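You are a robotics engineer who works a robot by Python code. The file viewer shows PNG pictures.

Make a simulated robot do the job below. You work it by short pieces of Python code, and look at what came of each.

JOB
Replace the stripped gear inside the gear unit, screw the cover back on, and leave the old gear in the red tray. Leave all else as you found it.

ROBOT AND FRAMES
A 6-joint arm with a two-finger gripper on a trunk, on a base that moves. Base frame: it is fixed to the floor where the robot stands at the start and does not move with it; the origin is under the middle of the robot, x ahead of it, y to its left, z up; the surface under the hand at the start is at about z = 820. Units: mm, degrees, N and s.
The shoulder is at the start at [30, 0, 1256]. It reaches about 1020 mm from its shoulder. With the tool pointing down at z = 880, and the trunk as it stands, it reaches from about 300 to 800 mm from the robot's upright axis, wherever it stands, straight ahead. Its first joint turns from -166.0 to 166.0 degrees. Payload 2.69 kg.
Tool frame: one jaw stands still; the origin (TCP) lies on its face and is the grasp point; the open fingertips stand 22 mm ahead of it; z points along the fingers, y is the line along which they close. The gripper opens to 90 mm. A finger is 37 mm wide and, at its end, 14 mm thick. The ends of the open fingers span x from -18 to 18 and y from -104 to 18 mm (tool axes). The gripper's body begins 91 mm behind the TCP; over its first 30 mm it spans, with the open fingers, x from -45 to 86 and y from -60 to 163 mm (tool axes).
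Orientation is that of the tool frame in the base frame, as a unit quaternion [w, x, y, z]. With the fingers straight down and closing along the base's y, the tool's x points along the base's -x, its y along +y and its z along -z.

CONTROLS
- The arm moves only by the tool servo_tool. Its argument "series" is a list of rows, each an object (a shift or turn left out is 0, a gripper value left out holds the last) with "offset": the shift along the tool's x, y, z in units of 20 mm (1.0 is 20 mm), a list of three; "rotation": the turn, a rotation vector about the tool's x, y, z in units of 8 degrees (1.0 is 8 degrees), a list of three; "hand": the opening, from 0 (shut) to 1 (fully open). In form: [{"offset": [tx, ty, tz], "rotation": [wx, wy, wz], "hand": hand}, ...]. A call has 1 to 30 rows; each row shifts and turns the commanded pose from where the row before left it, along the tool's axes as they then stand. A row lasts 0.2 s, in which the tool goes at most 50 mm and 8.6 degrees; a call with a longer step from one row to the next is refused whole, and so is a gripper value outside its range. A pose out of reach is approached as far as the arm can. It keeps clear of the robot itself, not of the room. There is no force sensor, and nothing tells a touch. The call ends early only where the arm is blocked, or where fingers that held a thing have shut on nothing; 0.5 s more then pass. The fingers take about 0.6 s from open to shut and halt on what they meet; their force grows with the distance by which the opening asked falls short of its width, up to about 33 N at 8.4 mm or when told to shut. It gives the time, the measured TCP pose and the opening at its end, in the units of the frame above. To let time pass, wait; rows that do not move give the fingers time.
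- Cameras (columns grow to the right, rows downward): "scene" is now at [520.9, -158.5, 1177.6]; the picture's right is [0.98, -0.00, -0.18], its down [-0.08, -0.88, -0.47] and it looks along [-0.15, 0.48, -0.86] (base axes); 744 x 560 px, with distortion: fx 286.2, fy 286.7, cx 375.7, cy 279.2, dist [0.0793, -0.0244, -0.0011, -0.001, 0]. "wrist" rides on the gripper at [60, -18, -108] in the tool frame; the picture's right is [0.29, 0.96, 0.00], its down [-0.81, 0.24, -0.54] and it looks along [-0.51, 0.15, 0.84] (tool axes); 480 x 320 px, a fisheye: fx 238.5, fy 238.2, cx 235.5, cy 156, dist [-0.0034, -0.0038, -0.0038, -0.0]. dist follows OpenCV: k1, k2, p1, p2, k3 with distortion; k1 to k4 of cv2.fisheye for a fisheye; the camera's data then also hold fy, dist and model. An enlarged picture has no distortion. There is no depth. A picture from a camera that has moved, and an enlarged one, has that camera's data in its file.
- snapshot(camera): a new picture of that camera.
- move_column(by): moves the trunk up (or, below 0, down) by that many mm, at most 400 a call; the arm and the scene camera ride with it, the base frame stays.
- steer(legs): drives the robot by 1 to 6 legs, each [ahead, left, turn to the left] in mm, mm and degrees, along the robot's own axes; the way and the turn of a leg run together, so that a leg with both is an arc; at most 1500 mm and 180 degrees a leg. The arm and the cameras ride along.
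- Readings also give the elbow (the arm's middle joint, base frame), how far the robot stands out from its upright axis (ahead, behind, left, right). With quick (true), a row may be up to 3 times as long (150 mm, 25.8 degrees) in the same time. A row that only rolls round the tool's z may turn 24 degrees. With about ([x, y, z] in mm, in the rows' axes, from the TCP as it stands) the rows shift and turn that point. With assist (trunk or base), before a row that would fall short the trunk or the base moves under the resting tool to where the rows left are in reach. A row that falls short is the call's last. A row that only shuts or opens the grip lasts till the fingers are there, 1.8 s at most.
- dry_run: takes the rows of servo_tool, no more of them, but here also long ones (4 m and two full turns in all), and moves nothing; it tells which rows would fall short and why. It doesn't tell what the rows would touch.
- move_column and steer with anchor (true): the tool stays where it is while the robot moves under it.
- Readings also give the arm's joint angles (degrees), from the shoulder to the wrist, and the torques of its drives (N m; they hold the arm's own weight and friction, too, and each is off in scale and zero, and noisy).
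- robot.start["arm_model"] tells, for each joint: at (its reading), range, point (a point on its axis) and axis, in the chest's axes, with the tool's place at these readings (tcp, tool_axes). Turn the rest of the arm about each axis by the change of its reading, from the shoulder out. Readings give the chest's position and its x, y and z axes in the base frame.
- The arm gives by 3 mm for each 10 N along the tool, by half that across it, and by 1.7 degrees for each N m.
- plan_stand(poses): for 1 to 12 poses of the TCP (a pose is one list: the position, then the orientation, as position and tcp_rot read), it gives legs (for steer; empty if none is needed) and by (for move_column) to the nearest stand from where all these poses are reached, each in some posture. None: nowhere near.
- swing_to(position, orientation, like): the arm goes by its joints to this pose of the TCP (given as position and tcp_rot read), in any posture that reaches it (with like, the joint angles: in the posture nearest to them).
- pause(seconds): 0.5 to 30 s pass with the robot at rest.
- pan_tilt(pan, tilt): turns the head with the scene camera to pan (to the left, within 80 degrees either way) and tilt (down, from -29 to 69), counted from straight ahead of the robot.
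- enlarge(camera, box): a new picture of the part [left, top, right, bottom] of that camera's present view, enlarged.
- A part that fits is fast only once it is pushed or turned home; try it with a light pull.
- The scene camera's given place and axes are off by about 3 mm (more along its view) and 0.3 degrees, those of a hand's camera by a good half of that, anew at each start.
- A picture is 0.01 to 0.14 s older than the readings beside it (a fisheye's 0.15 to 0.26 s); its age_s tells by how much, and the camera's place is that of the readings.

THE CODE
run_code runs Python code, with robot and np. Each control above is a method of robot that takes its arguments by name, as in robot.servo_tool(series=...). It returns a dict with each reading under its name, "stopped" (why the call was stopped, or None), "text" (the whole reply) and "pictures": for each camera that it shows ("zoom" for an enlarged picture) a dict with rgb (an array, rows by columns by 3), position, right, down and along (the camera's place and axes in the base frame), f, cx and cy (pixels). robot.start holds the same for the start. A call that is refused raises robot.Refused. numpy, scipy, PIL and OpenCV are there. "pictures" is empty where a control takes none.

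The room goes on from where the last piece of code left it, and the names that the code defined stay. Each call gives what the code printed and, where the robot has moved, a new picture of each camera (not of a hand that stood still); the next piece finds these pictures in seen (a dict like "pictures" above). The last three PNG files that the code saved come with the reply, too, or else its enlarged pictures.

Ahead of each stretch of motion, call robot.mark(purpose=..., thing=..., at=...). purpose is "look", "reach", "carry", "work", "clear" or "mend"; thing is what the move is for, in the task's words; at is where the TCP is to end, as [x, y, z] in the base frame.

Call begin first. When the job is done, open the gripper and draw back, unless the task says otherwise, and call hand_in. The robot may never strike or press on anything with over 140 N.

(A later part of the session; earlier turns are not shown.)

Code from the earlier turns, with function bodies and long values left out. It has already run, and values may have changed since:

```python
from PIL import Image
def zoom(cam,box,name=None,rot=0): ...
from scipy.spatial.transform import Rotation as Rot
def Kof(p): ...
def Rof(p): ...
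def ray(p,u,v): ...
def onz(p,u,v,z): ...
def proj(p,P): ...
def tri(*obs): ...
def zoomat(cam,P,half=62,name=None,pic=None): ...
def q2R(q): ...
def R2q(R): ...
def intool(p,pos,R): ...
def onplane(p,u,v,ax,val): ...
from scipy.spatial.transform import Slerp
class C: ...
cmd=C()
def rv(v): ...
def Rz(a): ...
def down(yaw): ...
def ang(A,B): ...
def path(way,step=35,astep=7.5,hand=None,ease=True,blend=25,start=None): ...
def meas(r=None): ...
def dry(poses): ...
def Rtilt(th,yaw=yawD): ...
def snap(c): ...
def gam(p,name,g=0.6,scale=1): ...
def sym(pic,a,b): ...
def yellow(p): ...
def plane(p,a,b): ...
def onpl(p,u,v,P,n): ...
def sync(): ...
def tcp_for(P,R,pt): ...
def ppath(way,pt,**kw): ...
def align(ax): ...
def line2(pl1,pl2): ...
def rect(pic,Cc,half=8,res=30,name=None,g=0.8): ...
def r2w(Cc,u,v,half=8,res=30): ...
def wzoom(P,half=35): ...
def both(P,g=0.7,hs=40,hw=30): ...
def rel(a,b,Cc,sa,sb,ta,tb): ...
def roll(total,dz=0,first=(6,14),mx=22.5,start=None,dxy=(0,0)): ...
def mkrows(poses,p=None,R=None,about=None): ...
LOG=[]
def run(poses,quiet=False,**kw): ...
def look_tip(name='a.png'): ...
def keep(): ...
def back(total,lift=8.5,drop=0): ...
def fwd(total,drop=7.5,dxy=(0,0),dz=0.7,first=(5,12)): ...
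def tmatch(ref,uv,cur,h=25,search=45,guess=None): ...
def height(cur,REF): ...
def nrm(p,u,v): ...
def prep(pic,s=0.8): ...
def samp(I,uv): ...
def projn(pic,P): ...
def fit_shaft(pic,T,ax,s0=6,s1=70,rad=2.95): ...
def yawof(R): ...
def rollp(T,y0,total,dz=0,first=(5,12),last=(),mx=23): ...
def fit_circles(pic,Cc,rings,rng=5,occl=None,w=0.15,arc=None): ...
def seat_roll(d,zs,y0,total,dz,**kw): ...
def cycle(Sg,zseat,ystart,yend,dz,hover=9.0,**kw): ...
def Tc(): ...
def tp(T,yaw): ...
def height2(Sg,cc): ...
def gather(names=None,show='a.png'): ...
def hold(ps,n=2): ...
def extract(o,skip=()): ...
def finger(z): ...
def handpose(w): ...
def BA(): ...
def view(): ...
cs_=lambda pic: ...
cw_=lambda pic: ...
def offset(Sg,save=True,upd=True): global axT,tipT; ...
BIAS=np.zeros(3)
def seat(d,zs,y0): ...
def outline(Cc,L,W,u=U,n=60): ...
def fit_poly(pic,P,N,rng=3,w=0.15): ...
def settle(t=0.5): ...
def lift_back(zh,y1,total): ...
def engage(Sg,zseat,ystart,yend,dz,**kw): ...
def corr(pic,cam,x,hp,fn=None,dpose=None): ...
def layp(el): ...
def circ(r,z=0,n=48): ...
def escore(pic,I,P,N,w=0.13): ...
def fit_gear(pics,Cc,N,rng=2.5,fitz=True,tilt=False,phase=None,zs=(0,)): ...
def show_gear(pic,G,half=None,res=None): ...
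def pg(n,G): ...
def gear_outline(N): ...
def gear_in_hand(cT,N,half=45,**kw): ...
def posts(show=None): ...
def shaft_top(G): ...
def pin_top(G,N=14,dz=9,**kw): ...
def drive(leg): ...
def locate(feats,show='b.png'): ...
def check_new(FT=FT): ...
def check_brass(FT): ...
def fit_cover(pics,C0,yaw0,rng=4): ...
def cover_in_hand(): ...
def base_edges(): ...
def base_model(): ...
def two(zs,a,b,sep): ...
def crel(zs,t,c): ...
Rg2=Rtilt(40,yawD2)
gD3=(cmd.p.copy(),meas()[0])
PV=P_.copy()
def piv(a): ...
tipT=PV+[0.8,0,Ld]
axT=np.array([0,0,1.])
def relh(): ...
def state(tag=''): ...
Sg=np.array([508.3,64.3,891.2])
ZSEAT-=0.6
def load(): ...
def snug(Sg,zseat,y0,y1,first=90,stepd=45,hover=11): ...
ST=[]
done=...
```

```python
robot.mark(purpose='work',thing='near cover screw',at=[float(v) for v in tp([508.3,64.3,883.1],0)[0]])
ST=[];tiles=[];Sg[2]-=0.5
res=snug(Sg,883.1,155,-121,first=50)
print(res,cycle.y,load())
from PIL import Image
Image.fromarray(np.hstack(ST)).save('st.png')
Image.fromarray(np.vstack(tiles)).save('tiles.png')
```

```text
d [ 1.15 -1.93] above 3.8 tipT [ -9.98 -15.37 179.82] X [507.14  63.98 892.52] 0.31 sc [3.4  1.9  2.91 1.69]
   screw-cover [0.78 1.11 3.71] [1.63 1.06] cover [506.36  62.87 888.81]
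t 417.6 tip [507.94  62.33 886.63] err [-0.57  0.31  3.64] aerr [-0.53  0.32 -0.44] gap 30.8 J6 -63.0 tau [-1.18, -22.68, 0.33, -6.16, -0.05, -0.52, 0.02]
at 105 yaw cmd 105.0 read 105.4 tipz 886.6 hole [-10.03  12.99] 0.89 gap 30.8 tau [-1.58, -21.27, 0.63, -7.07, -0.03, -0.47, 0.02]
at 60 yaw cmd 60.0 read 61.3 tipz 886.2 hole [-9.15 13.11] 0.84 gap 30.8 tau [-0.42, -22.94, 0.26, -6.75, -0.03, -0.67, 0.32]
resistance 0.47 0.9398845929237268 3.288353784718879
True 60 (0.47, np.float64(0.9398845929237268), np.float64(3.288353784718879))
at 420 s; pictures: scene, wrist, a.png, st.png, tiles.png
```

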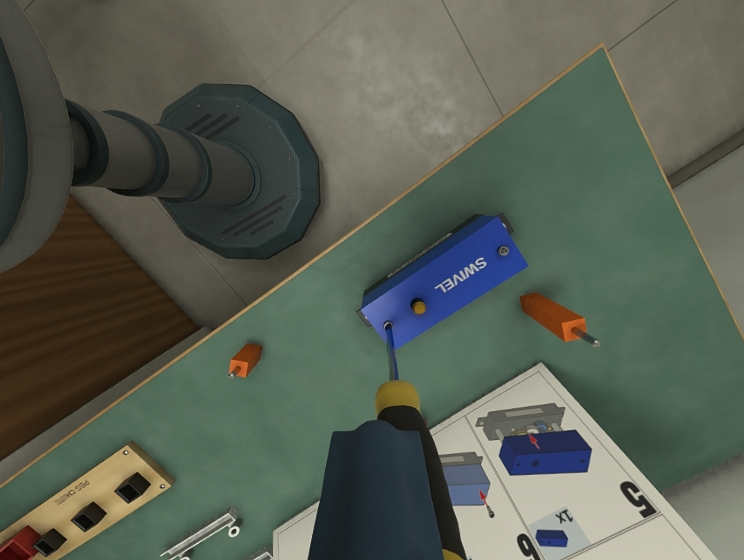

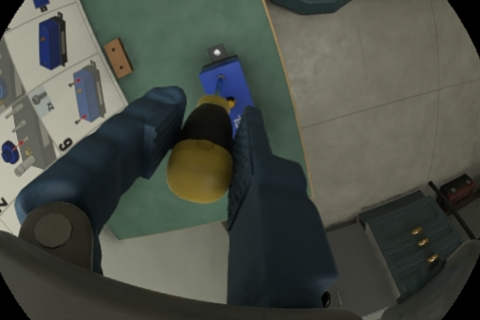

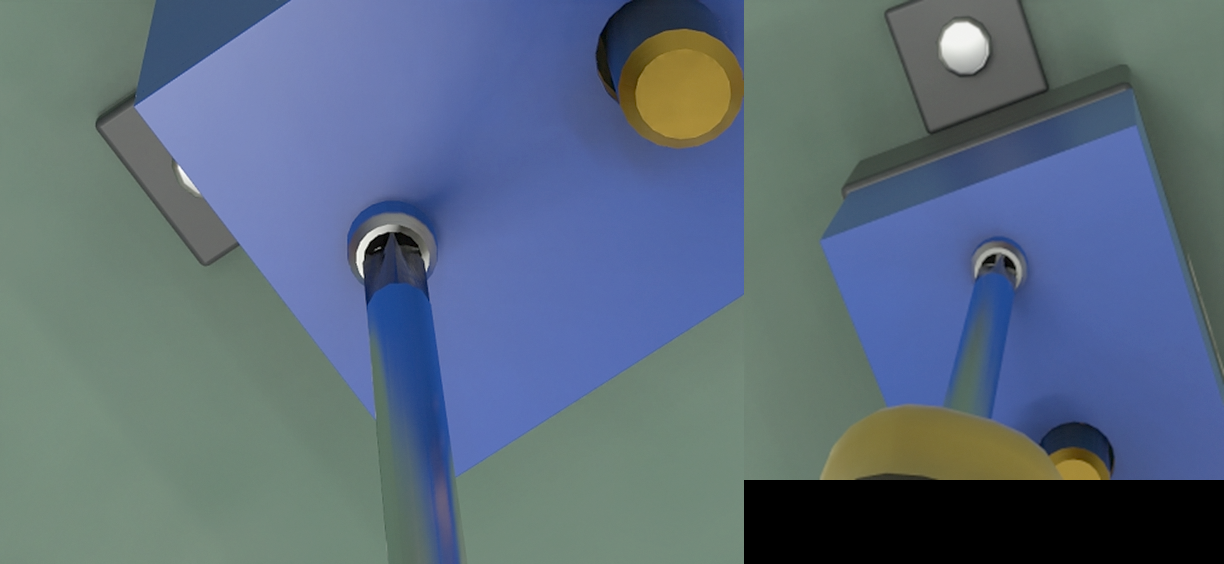

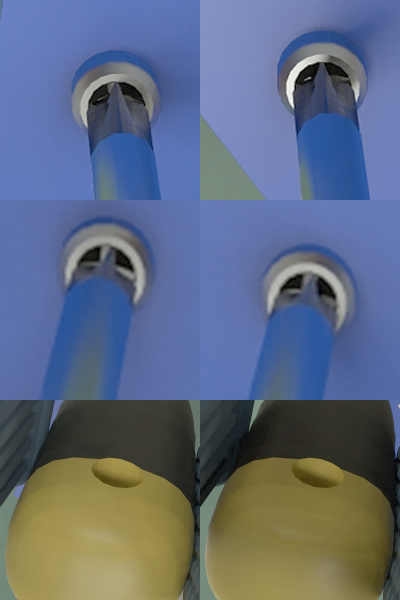

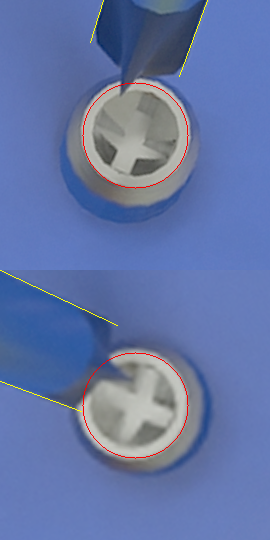

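```python
ST=[]
for step in (35,25,20):
    run(rollp(Tc(),cycle.y,-step,-step/450,first=(7,),last=(7,),mx=16),quick=True,quiet=True);cycle.y-=step
    state('at %d'%cycle.y);L=load();print(L)
    if L[0]>0.8 or L[1]>1.7 or L[2]>4.8: break
Image.fromarray(np.hstack(ST)).save('st.png')
```

```text
at 25 yaw cmd 25.0 read 26.6 tipz 887.1 hole [-79.49  12.54] 0.83 gap 30.8 tau [0.11, -23.13, -0.05, -6.79, 0.26, -0.66, 0.55]
(0.7000000000000001, np.float64(1.2006488257787793), np.float64(4.281401636765509))
at 0 yaw cmd 0.0 read 1.8 tipz 887.0 hole [-12.1   15.77] 0.91 gap 30.8 tau [-0.5, -22.18, -0.65, -5.88, 0.35, -0.64, 0.73]
(0.88, np.float64(1.4334315006468459), np.float64(4.2047634157531775))
at 423 s; pictures: scene, wrist, a.png, st.png
```

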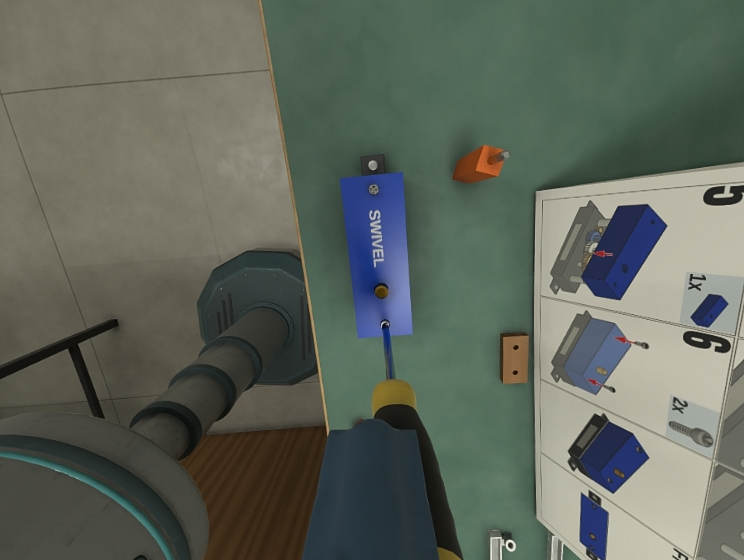

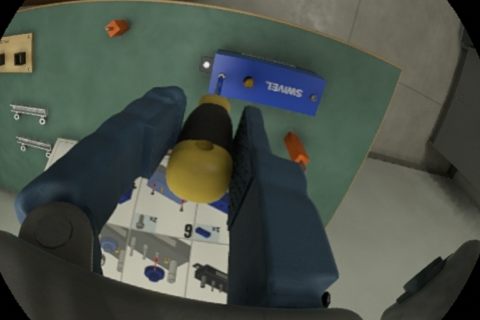

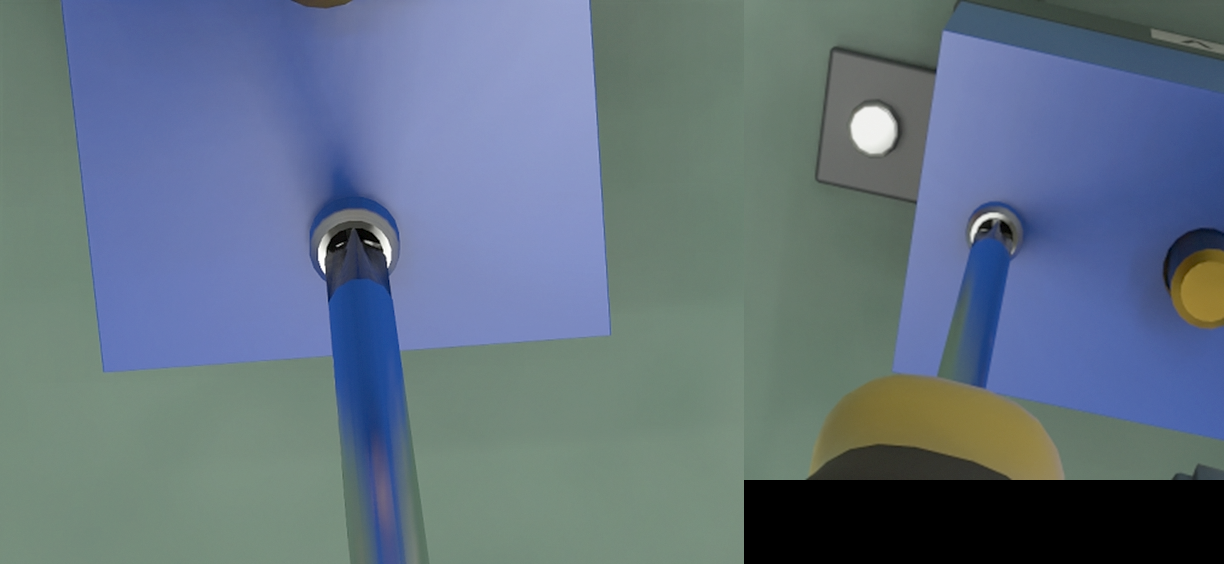

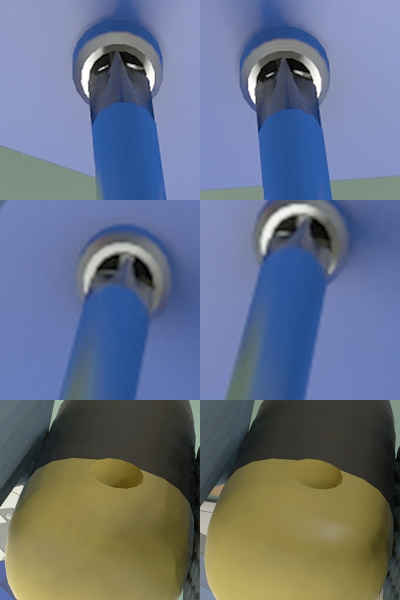

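```python
print('gD3',gD3,'PV',PV,'tipT',tipT,'axT',axT,'BIAS',BIAS)
print(Rg2, Rtilt(40,93.3))
Pg=gD3[0]+Rg2@PV; Ld=np.linalg.norm(tipT-PV); a0=Rg2@axT; el0=np.arcsin(-a0[2]); hd=np.array([a0[0],a0[1],0]);hd/=np.linalg.norm(hd)
elf=np.arcsin((Pg[2]-819.5)/Ld); Tt=Pg+hd*Ld*np.cos(elf);Tt[2]=819.5
print(Pg,Ld,np.degrees(el0),np.degrees(elf),hd,np.degrees(np.arctan2(hd[1],hd[0])),Tt)
for i,(p,R,r) in enumerate(LOG):
    if abs(R[2,2])<0.9: print(i,r['time_s'],np.round(p,1),np.round(p+R@tipT,1),r['finger_gap'],r['joint angles'],np.round(np.array(r['position'])-p,1) if 'position' in r else '')
```

```text
gD3 (array([ 590.78, -207.43,  848.47]), array([ 593.5, -208.3,  850.1])) PV [ -7.95 -15.8   12.  ] tipT [ -9.98 -15.37 179.82] axT [-0.01  0.    1.  ] BIAS [0. 0. 0.]
[[-0.04  1.   -0.04]
 [ 0.64  0.06  0.76]
 [ 0.77  0.   -0.64]] [[-0.04  1.   -0.04]
 [ 0.64  0.06  0.76]
 [ 0.77  0.   -0.64]]
[ 574.77 -204.26  834.66] 167.83335734123327 40.69074711429647 5.183033168828678 [-0.05  1.    0.  ] 93.08011866005069 [565.78 -37.35 819.5 ]
51 187.3 [ 590.7 -189.3  854.5] [560.4 -60.6 731.3] 31.2 [32.9, 83.8, 0.0, 53.5, 37.1, 81.8, 32.0] [ 3.  -5.4  2.4]
52 188.8 [ 590.7 -190.2  846.5] [560.5 -61.5 723.3] 45.2 [32.6, 84.8, 0.0, 52.4, 36.7, 81.5, 32.0] [ 4.2 -2.9  2. ]
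53 189.7 [ 593.7 -189.9  911.5] [563.4 -61.1 788.3] 45.2 [32.4, 76.3, 0.0, 60.1, 36.8, 82.0, 32.7] [ 2.2 -2.2  0.8]
97 295.6 [ 599.2 -209.8  877.3] [576.4 -79.6 754.1] 46.5 [15.7, 64.5, 0.0, 105.5, 64.1, 53.6, 11.7] [2.9 0.2 0.6]
98 298.1 [ 590.8 -207.4  848.5] [567.9 -77.2 725.2] 32.0 [15.9, 68.1, 0.0, 104.4, 65.6, 52.7, 8.9] [ 2.7 -0.9  1.6]
99 299.1 [ 590.8 -207.4  888.5] [567.9 -77.2 765.2] 32.0 [15.9, 62.6, 0.0, 107.8, 64.2, 53.4, 11.3] [ 3.7 -1.5  1. ]
100 303.5 [ 515.2   84.3 1073.6] [550.8 -27.  935.7] 32.0 [-56.0, 42.1, 0.0, 98.7, -34.8, 64.9, 144.4] [ 4.3  0.2 -1.1]
101 304.7 [ 513.7   83.  1068.1] [549.3 -28.4 930.2] 32.0 [-56.0, 42.4, 0.0, 99.4, -35.1, 64.2, 145.0] [ 4.1 -1.3 -0.5]
102 306.1 [ 513.8   84.3 1061.4] [549.4 -27.  923.6] 32.0 [-56.1, 42.9, 0.0, 99.1, -35.2, 64.0, 145.3] [ 4.  -1.7  2.5]
at 423 s; pictures: none, as the robot has not moved
```

```python
import linecache
fn=layp.__code__.co_filename
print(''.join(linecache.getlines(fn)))
for i in range(46,54):
    p,R,r=LOG[i];print(i,r['time_s'],np.round(p,1),np.round(R[:,2],2),r['finger_gap'],r['joint angles'],np.round(np.array(r['position'])-p,1))
print(cmd.last['text'])
```

```text
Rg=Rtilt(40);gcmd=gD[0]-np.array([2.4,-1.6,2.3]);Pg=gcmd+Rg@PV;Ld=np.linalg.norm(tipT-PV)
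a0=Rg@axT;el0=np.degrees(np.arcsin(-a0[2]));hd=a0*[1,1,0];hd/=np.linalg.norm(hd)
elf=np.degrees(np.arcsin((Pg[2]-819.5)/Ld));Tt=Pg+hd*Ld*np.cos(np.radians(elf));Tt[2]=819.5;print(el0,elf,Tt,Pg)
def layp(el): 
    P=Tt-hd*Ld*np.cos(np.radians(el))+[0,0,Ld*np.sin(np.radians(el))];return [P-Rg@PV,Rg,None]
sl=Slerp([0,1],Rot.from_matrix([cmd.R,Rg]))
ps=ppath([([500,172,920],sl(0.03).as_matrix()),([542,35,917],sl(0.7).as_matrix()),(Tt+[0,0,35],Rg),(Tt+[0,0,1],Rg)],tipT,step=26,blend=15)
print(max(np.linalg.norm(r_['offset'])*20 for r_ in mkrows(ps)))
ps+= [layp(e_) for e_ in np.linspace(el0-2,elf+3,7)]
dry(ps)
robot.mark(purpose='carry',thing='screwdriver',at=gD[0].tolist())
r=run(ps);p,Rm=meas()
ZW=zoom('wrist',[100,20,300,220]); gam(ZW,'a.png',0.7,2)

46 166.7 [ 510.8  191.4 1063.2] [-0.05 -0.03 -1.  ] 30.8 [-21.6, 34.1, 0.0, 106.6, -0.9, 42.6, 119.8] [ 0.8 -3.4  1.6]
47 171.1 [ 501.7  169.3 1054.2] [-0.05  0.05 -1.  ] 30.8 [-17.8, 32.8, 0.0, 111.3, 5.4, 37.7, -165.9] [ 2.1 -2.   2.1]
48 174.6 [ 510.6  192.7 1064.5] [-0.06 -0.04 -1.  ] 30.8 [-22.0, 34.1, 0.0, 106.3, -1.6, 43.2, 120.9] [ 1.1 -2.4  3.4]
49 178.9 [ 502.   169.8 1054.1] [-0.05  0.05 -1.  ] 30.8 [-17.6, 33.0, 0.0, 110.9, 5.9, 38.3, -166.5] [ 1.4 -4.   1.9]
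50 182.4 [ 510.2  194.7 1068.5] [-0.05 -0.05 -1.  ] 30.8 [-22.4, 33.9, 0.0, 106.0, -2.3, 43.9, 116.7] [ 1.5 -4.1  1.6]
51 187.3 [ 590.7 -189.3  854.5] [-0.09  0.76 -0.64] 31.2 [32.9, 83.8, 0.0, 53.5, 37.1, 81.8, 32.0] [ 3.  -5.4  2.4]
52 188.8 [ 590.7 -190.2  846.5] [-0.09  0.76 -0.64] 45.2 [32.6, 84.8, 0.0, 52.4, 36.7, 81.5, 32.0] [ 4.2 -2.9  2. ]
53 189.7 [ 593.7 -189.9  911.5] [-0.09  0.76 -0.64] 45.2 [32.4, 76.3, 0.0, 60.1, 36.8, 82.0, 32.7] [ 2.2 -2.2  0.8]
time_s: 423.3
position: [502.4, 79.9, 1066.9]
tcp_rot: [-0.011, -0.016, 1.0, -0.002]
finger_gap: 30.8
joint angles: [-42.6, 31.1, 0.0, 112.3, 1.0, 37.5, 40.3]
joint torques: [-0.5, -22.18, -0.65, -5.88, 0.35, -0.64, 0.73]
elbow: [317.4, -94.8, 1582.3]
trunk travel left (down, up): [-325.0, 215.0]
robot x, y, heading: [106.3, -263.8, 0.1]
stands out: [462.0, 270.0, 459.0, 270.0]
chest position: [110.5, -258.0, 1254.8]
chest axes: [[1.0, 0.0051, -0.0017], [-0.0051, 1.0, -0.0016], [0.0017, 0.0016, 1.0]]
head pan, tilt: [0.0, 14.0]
at 423 s; pictures: none, as the robot has not moved
```

```python
Rg=Rtilt(40,96.0);a0=Rg@axT;el0=np.degrees(np.arcsin(-a0[2]));hd=a0*[1,1,0];hd/=np.linalg.norm(hd)
Tt=np.array([555.5,-31.0,819.5]);elf=5.2
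T=Tc()
up=[tp(T+[0,0,2],cycle.y+2.0),tp(T+[0,0,9],cycle.y+2.0)]
p0,R0=cmd.p.copy(),cmd.R.copy()
sl=Slerp([0,1],Rot.from_matrix([up[-1][1],Rg]))
ps_=path([([T[0],T[1],918],sl(0.02).as_matrix()),([535,12,915],sl(0.6).as_matrix()),(Tt+[0,0,35],Rg),(Tt+[0,0,1],Rg)],start=(T+[0,0,9],up[-1][1]),step=22,blend=12)
ps=up+[[q[0]-q[1]@tipT,q[1],None] for q in ps_]+[layp(e_) for e_ in np.linspace(el0-2,elf+3,7)]
print(len(ps),max(np.linalg.norm(r_['offset'])*20 for r_ in mkrows(ps)),max(np.linalg.norm(r_['rotation'])*8 for r_ in mkrows(ps)))
for q in ps: print(np.round(q[0]),np.round(q[0]+q[1]@tipT))
rr=dry(ps)
if 'short' not in rr['text'] or 'No row' in rr['text'] or 'no row' in rr['text']:
    print('ok to go')
```

```text
26 26.628041090039353 7.2090517139747465
[ 500.   78. 1065.] [509.  62. 885.]
[ 500.   78. 1072.] [509.  62. 892.]
[ 501.   77. 1082.] [509.  62. 902.]
[ 507.   71. 1097.] [510.  60. 917.]
[ 521.   57. 1098.] [513.  54. 918.]
[ 533.   41. 1097.] [516.  48. 917.]
[ 545.   24. 1095.] [520.  41. 917.]
[ 555.    6. 1092.] [523.  35. 916.]
[ 564.  -12. 1088.] [526.  28. 916.]
[ 572.  -30. 1083.] [530.  22. 916.]
[ 578.  -49. 1078.] [533.  15. 915.]
[ 583.  -68. 1067.] [537.   8. 910.]
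[ 586.  -88. 1049.] [541.   0. 898.]
[ 588. -108. 1031.] [544.  -8. 887.]
[ 588. -127. 1013.] [548. -16. 876.]
[ 587. -145.  994.] [552. -24. 865.]
[ 584. -159.  974.] [555. -30. 851.]
[ 585. -160.  954.] [556. -31. 831.]
[ 585. -160.  944.] [556. -31. 820.]
[ 585. -164.  938.] [556. -35. 815.]
[ 586. -172.  926.] [557. -43. 803.]
[ 587. -180.  913.] [558. -51. 790.]
[ 587. -187.  900.] [558. -58. 777.]
[ 588. -192.  886.] [559. -63. 763.]
[ 588. -196.  872.] [559. -67. 749.]
[ 588. -199.  857.] [559. -70. 734.]
every row is in reach
ok to go
at 423 s; pictures: scene, wrist
```

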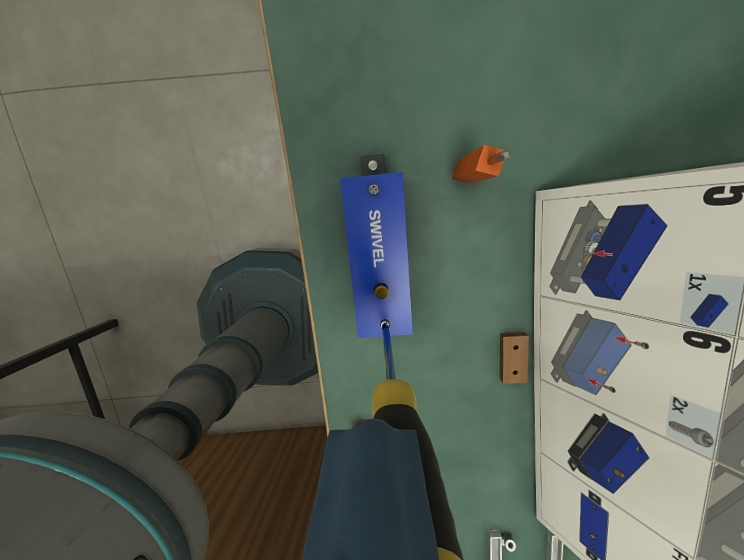

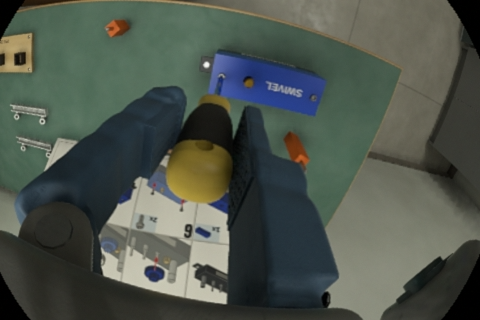

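```python
robot.mark(purpose='carry',thing='screwdriver',at=[float(v) for v in layp(elf)[0]])
r=run(ps);settle();p,Rm=meas();print(p,layp(elf)[0])
ZW=zoom('wrist',[100,20,300,220]); gam(ZW,'a.png',0.7,2)
```

```text
t 428.9 pos [ 591.1 -200.5  859.4] err [ 2.66 -1.83  2.16] aerr [ 0.4   0.2  -0.17] gap 30.8 q [14.7, 66.9, 0.0, 104.4, 63.1, 53.8, 10.0] tau [-2.47, -29.86, 0.01, -1.63, 0.03, 0.57, -0.16]
[ 590.9 -200.   859.8] [ 588.54 -199.69  848.52]
at 429 s; pictures: scene, wrist, a.png
```

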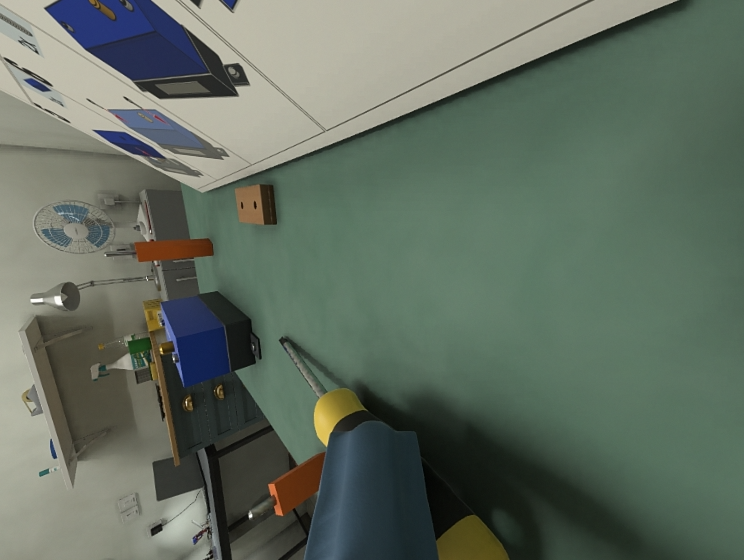

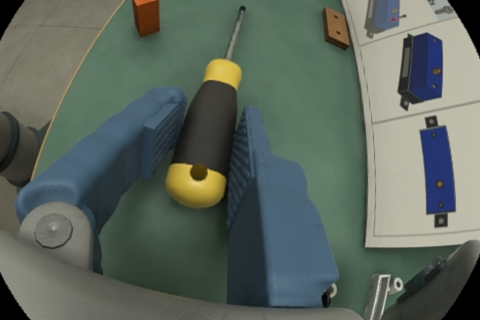

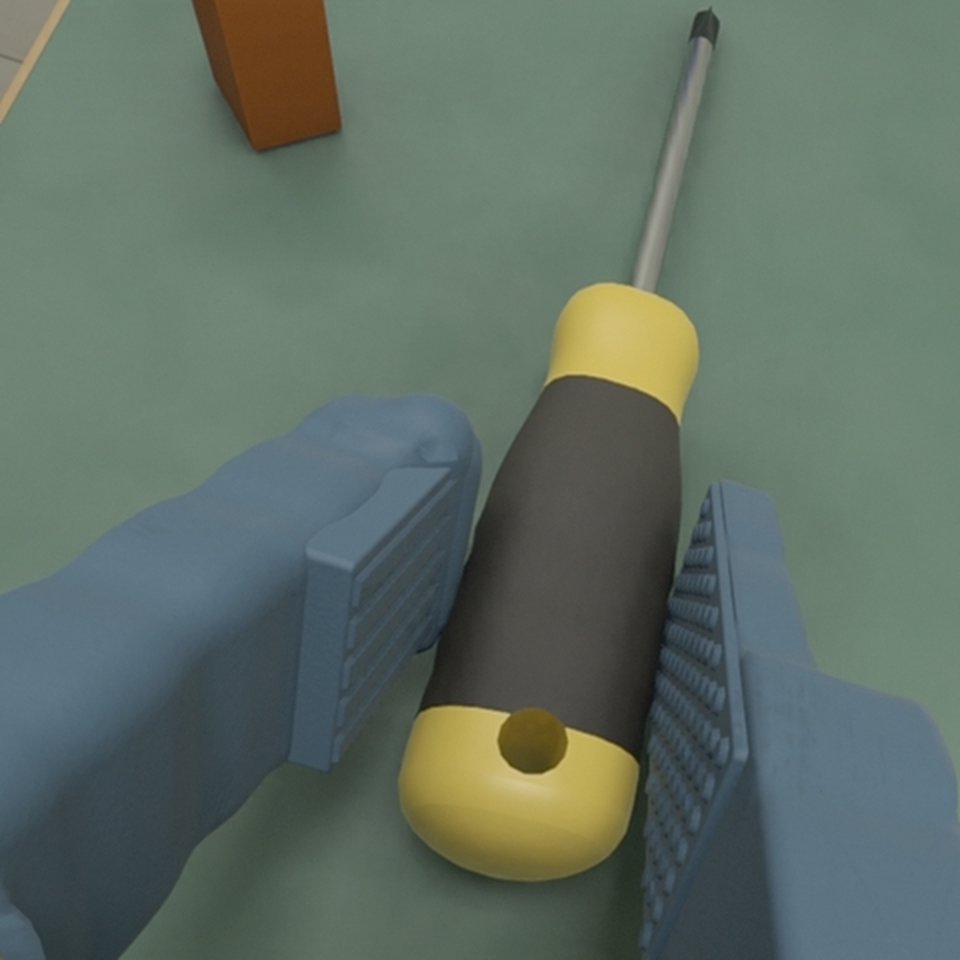

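```python
q=layp(elf);pf=q[0]+[0,0,-1.5]
run([[(cmd.p+2*pf)/3,Rg,None],[pf,Rg,None]])
robot.mark(purpose='clear',thing='screwdriver',at=[float(v) for v in pf+Rg[:,1]*3+[0,0,190]])
run([[pf,Rg,0.5]])
p1=pf+Rg[:,1]*3+[0,0,3]
ps=[[p1,Rg,None]]+path([(p1+[0,0,187],Rg)],start=(p1,Rg),step=35)
ps[3][2]=1.0
run(ps);settle()
```

```text
t 430.1 pos [ 590.8 -201.1  853.2] err [ 2.26 -1.41  6.18] aerr [0.25 0.57 0.11] gap 30.8 q [14.9, 68.1, 0.0, 103.6, 63.2, 53.8, 9.8] tau [-2.16, -26.13, 0.01, -0.71, -0.2, -0.84, -0.26]
t 431.9 pos [ 591.8 -198.4  849.3] err [3.26 1.29 2.28] aerr [ 0.13 -0.16  0.07] gap 44.6 q [14.4, 68.2, 0.0, 103.7, 63.8, 53.0, 9.5] tau [-1.42, -29.32, -0.04, -2.68, 0.29, 1.19, -0.2]
t 434.0 pos [ 595.3 -196.8 1038.6] err [3.77 2.58 1.58] aerr [ 0.2  -0.32 -0.07] gap 89.9 q [14.2, 43.0, 0.0, 114.3, 55.5, 60.3, 24.5] tau [-1.19, -26.71, 0.24, -5.16, 0.4, 1.13, -0.16]
at 434 s; pictures: scene, wrist
```

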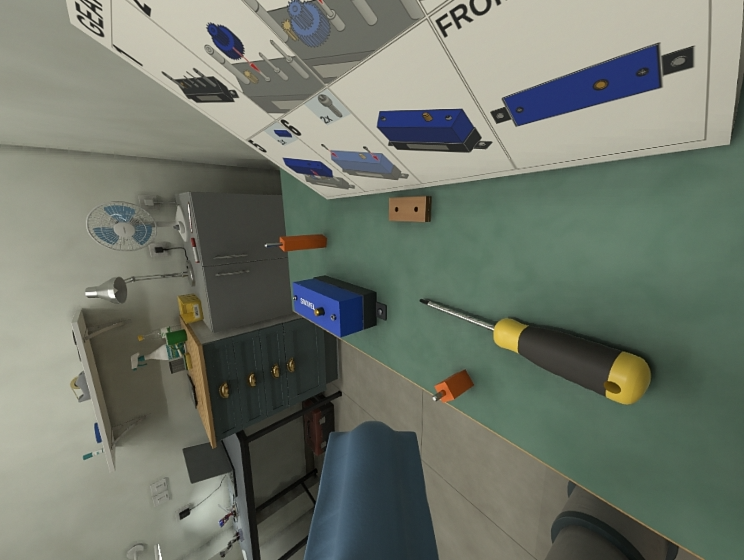

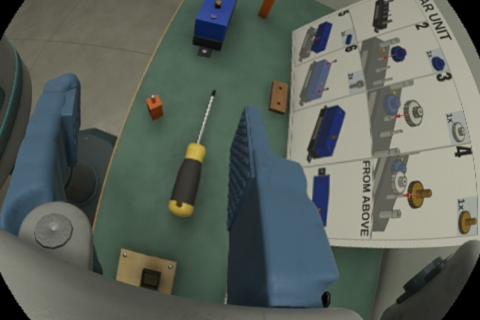

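```python
A=zoom('scene',[275,262,399,355]);gam(A,'a.png',0.7,1)
B=zoom('wrist',[175,0,265,60]);gam(B,'b.png',0.7,2)
S1=snap('scene');W1=snap('wrist')
print('tip',tri((S1,420,300),(W1,215,90)))
print('butt',tri((S1,650,381),(W1,180,215)))
print('post',tri((S1,434,399),(W1,153,98)))
Image.fromarray(S1['rgb']).save('c.png')
```

```text
tip (array([556.83, -31.02, 823.1 ]), array([1.06, 1.06]))
butt (array([ 574.29, -235.19,  824.81]), array([0.26, 0.26]))
post (array([ 486.77, -106.23,  873.41]), array([1.96, 1.96]))
at 434 s; pictures: a.png, b.png, c.png
```

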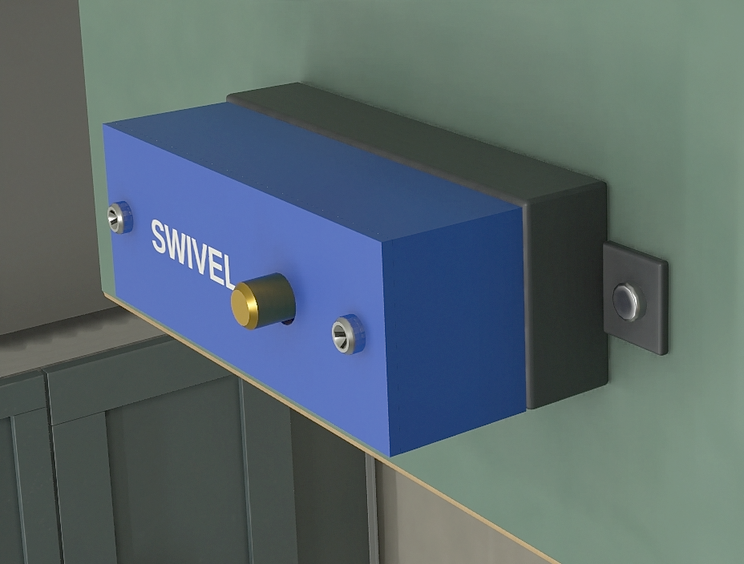

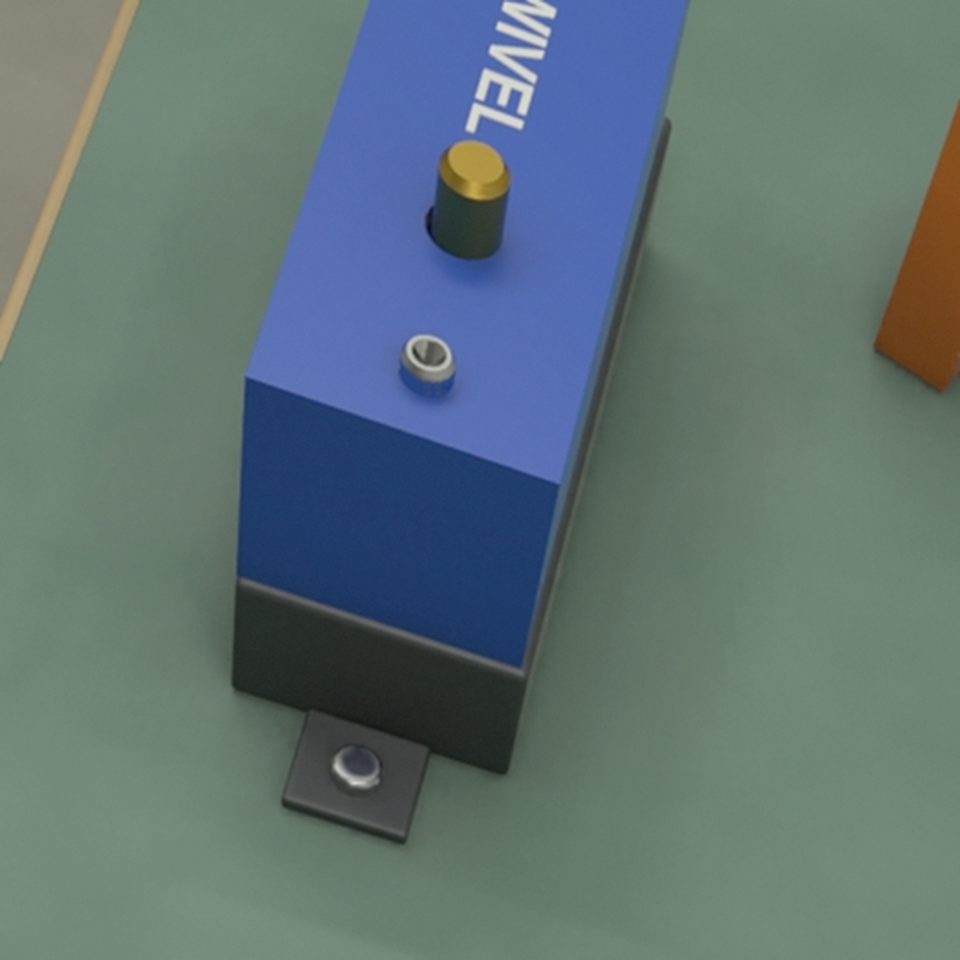

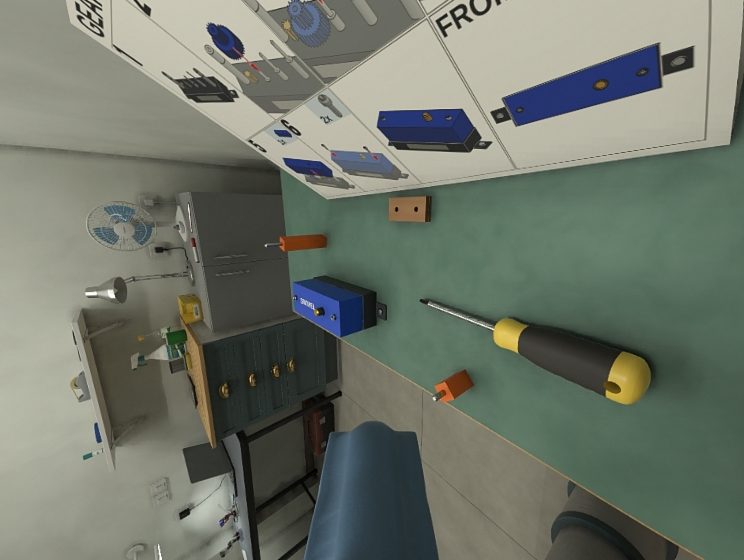

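Request:
hand_in()

```text
Handed in.
```

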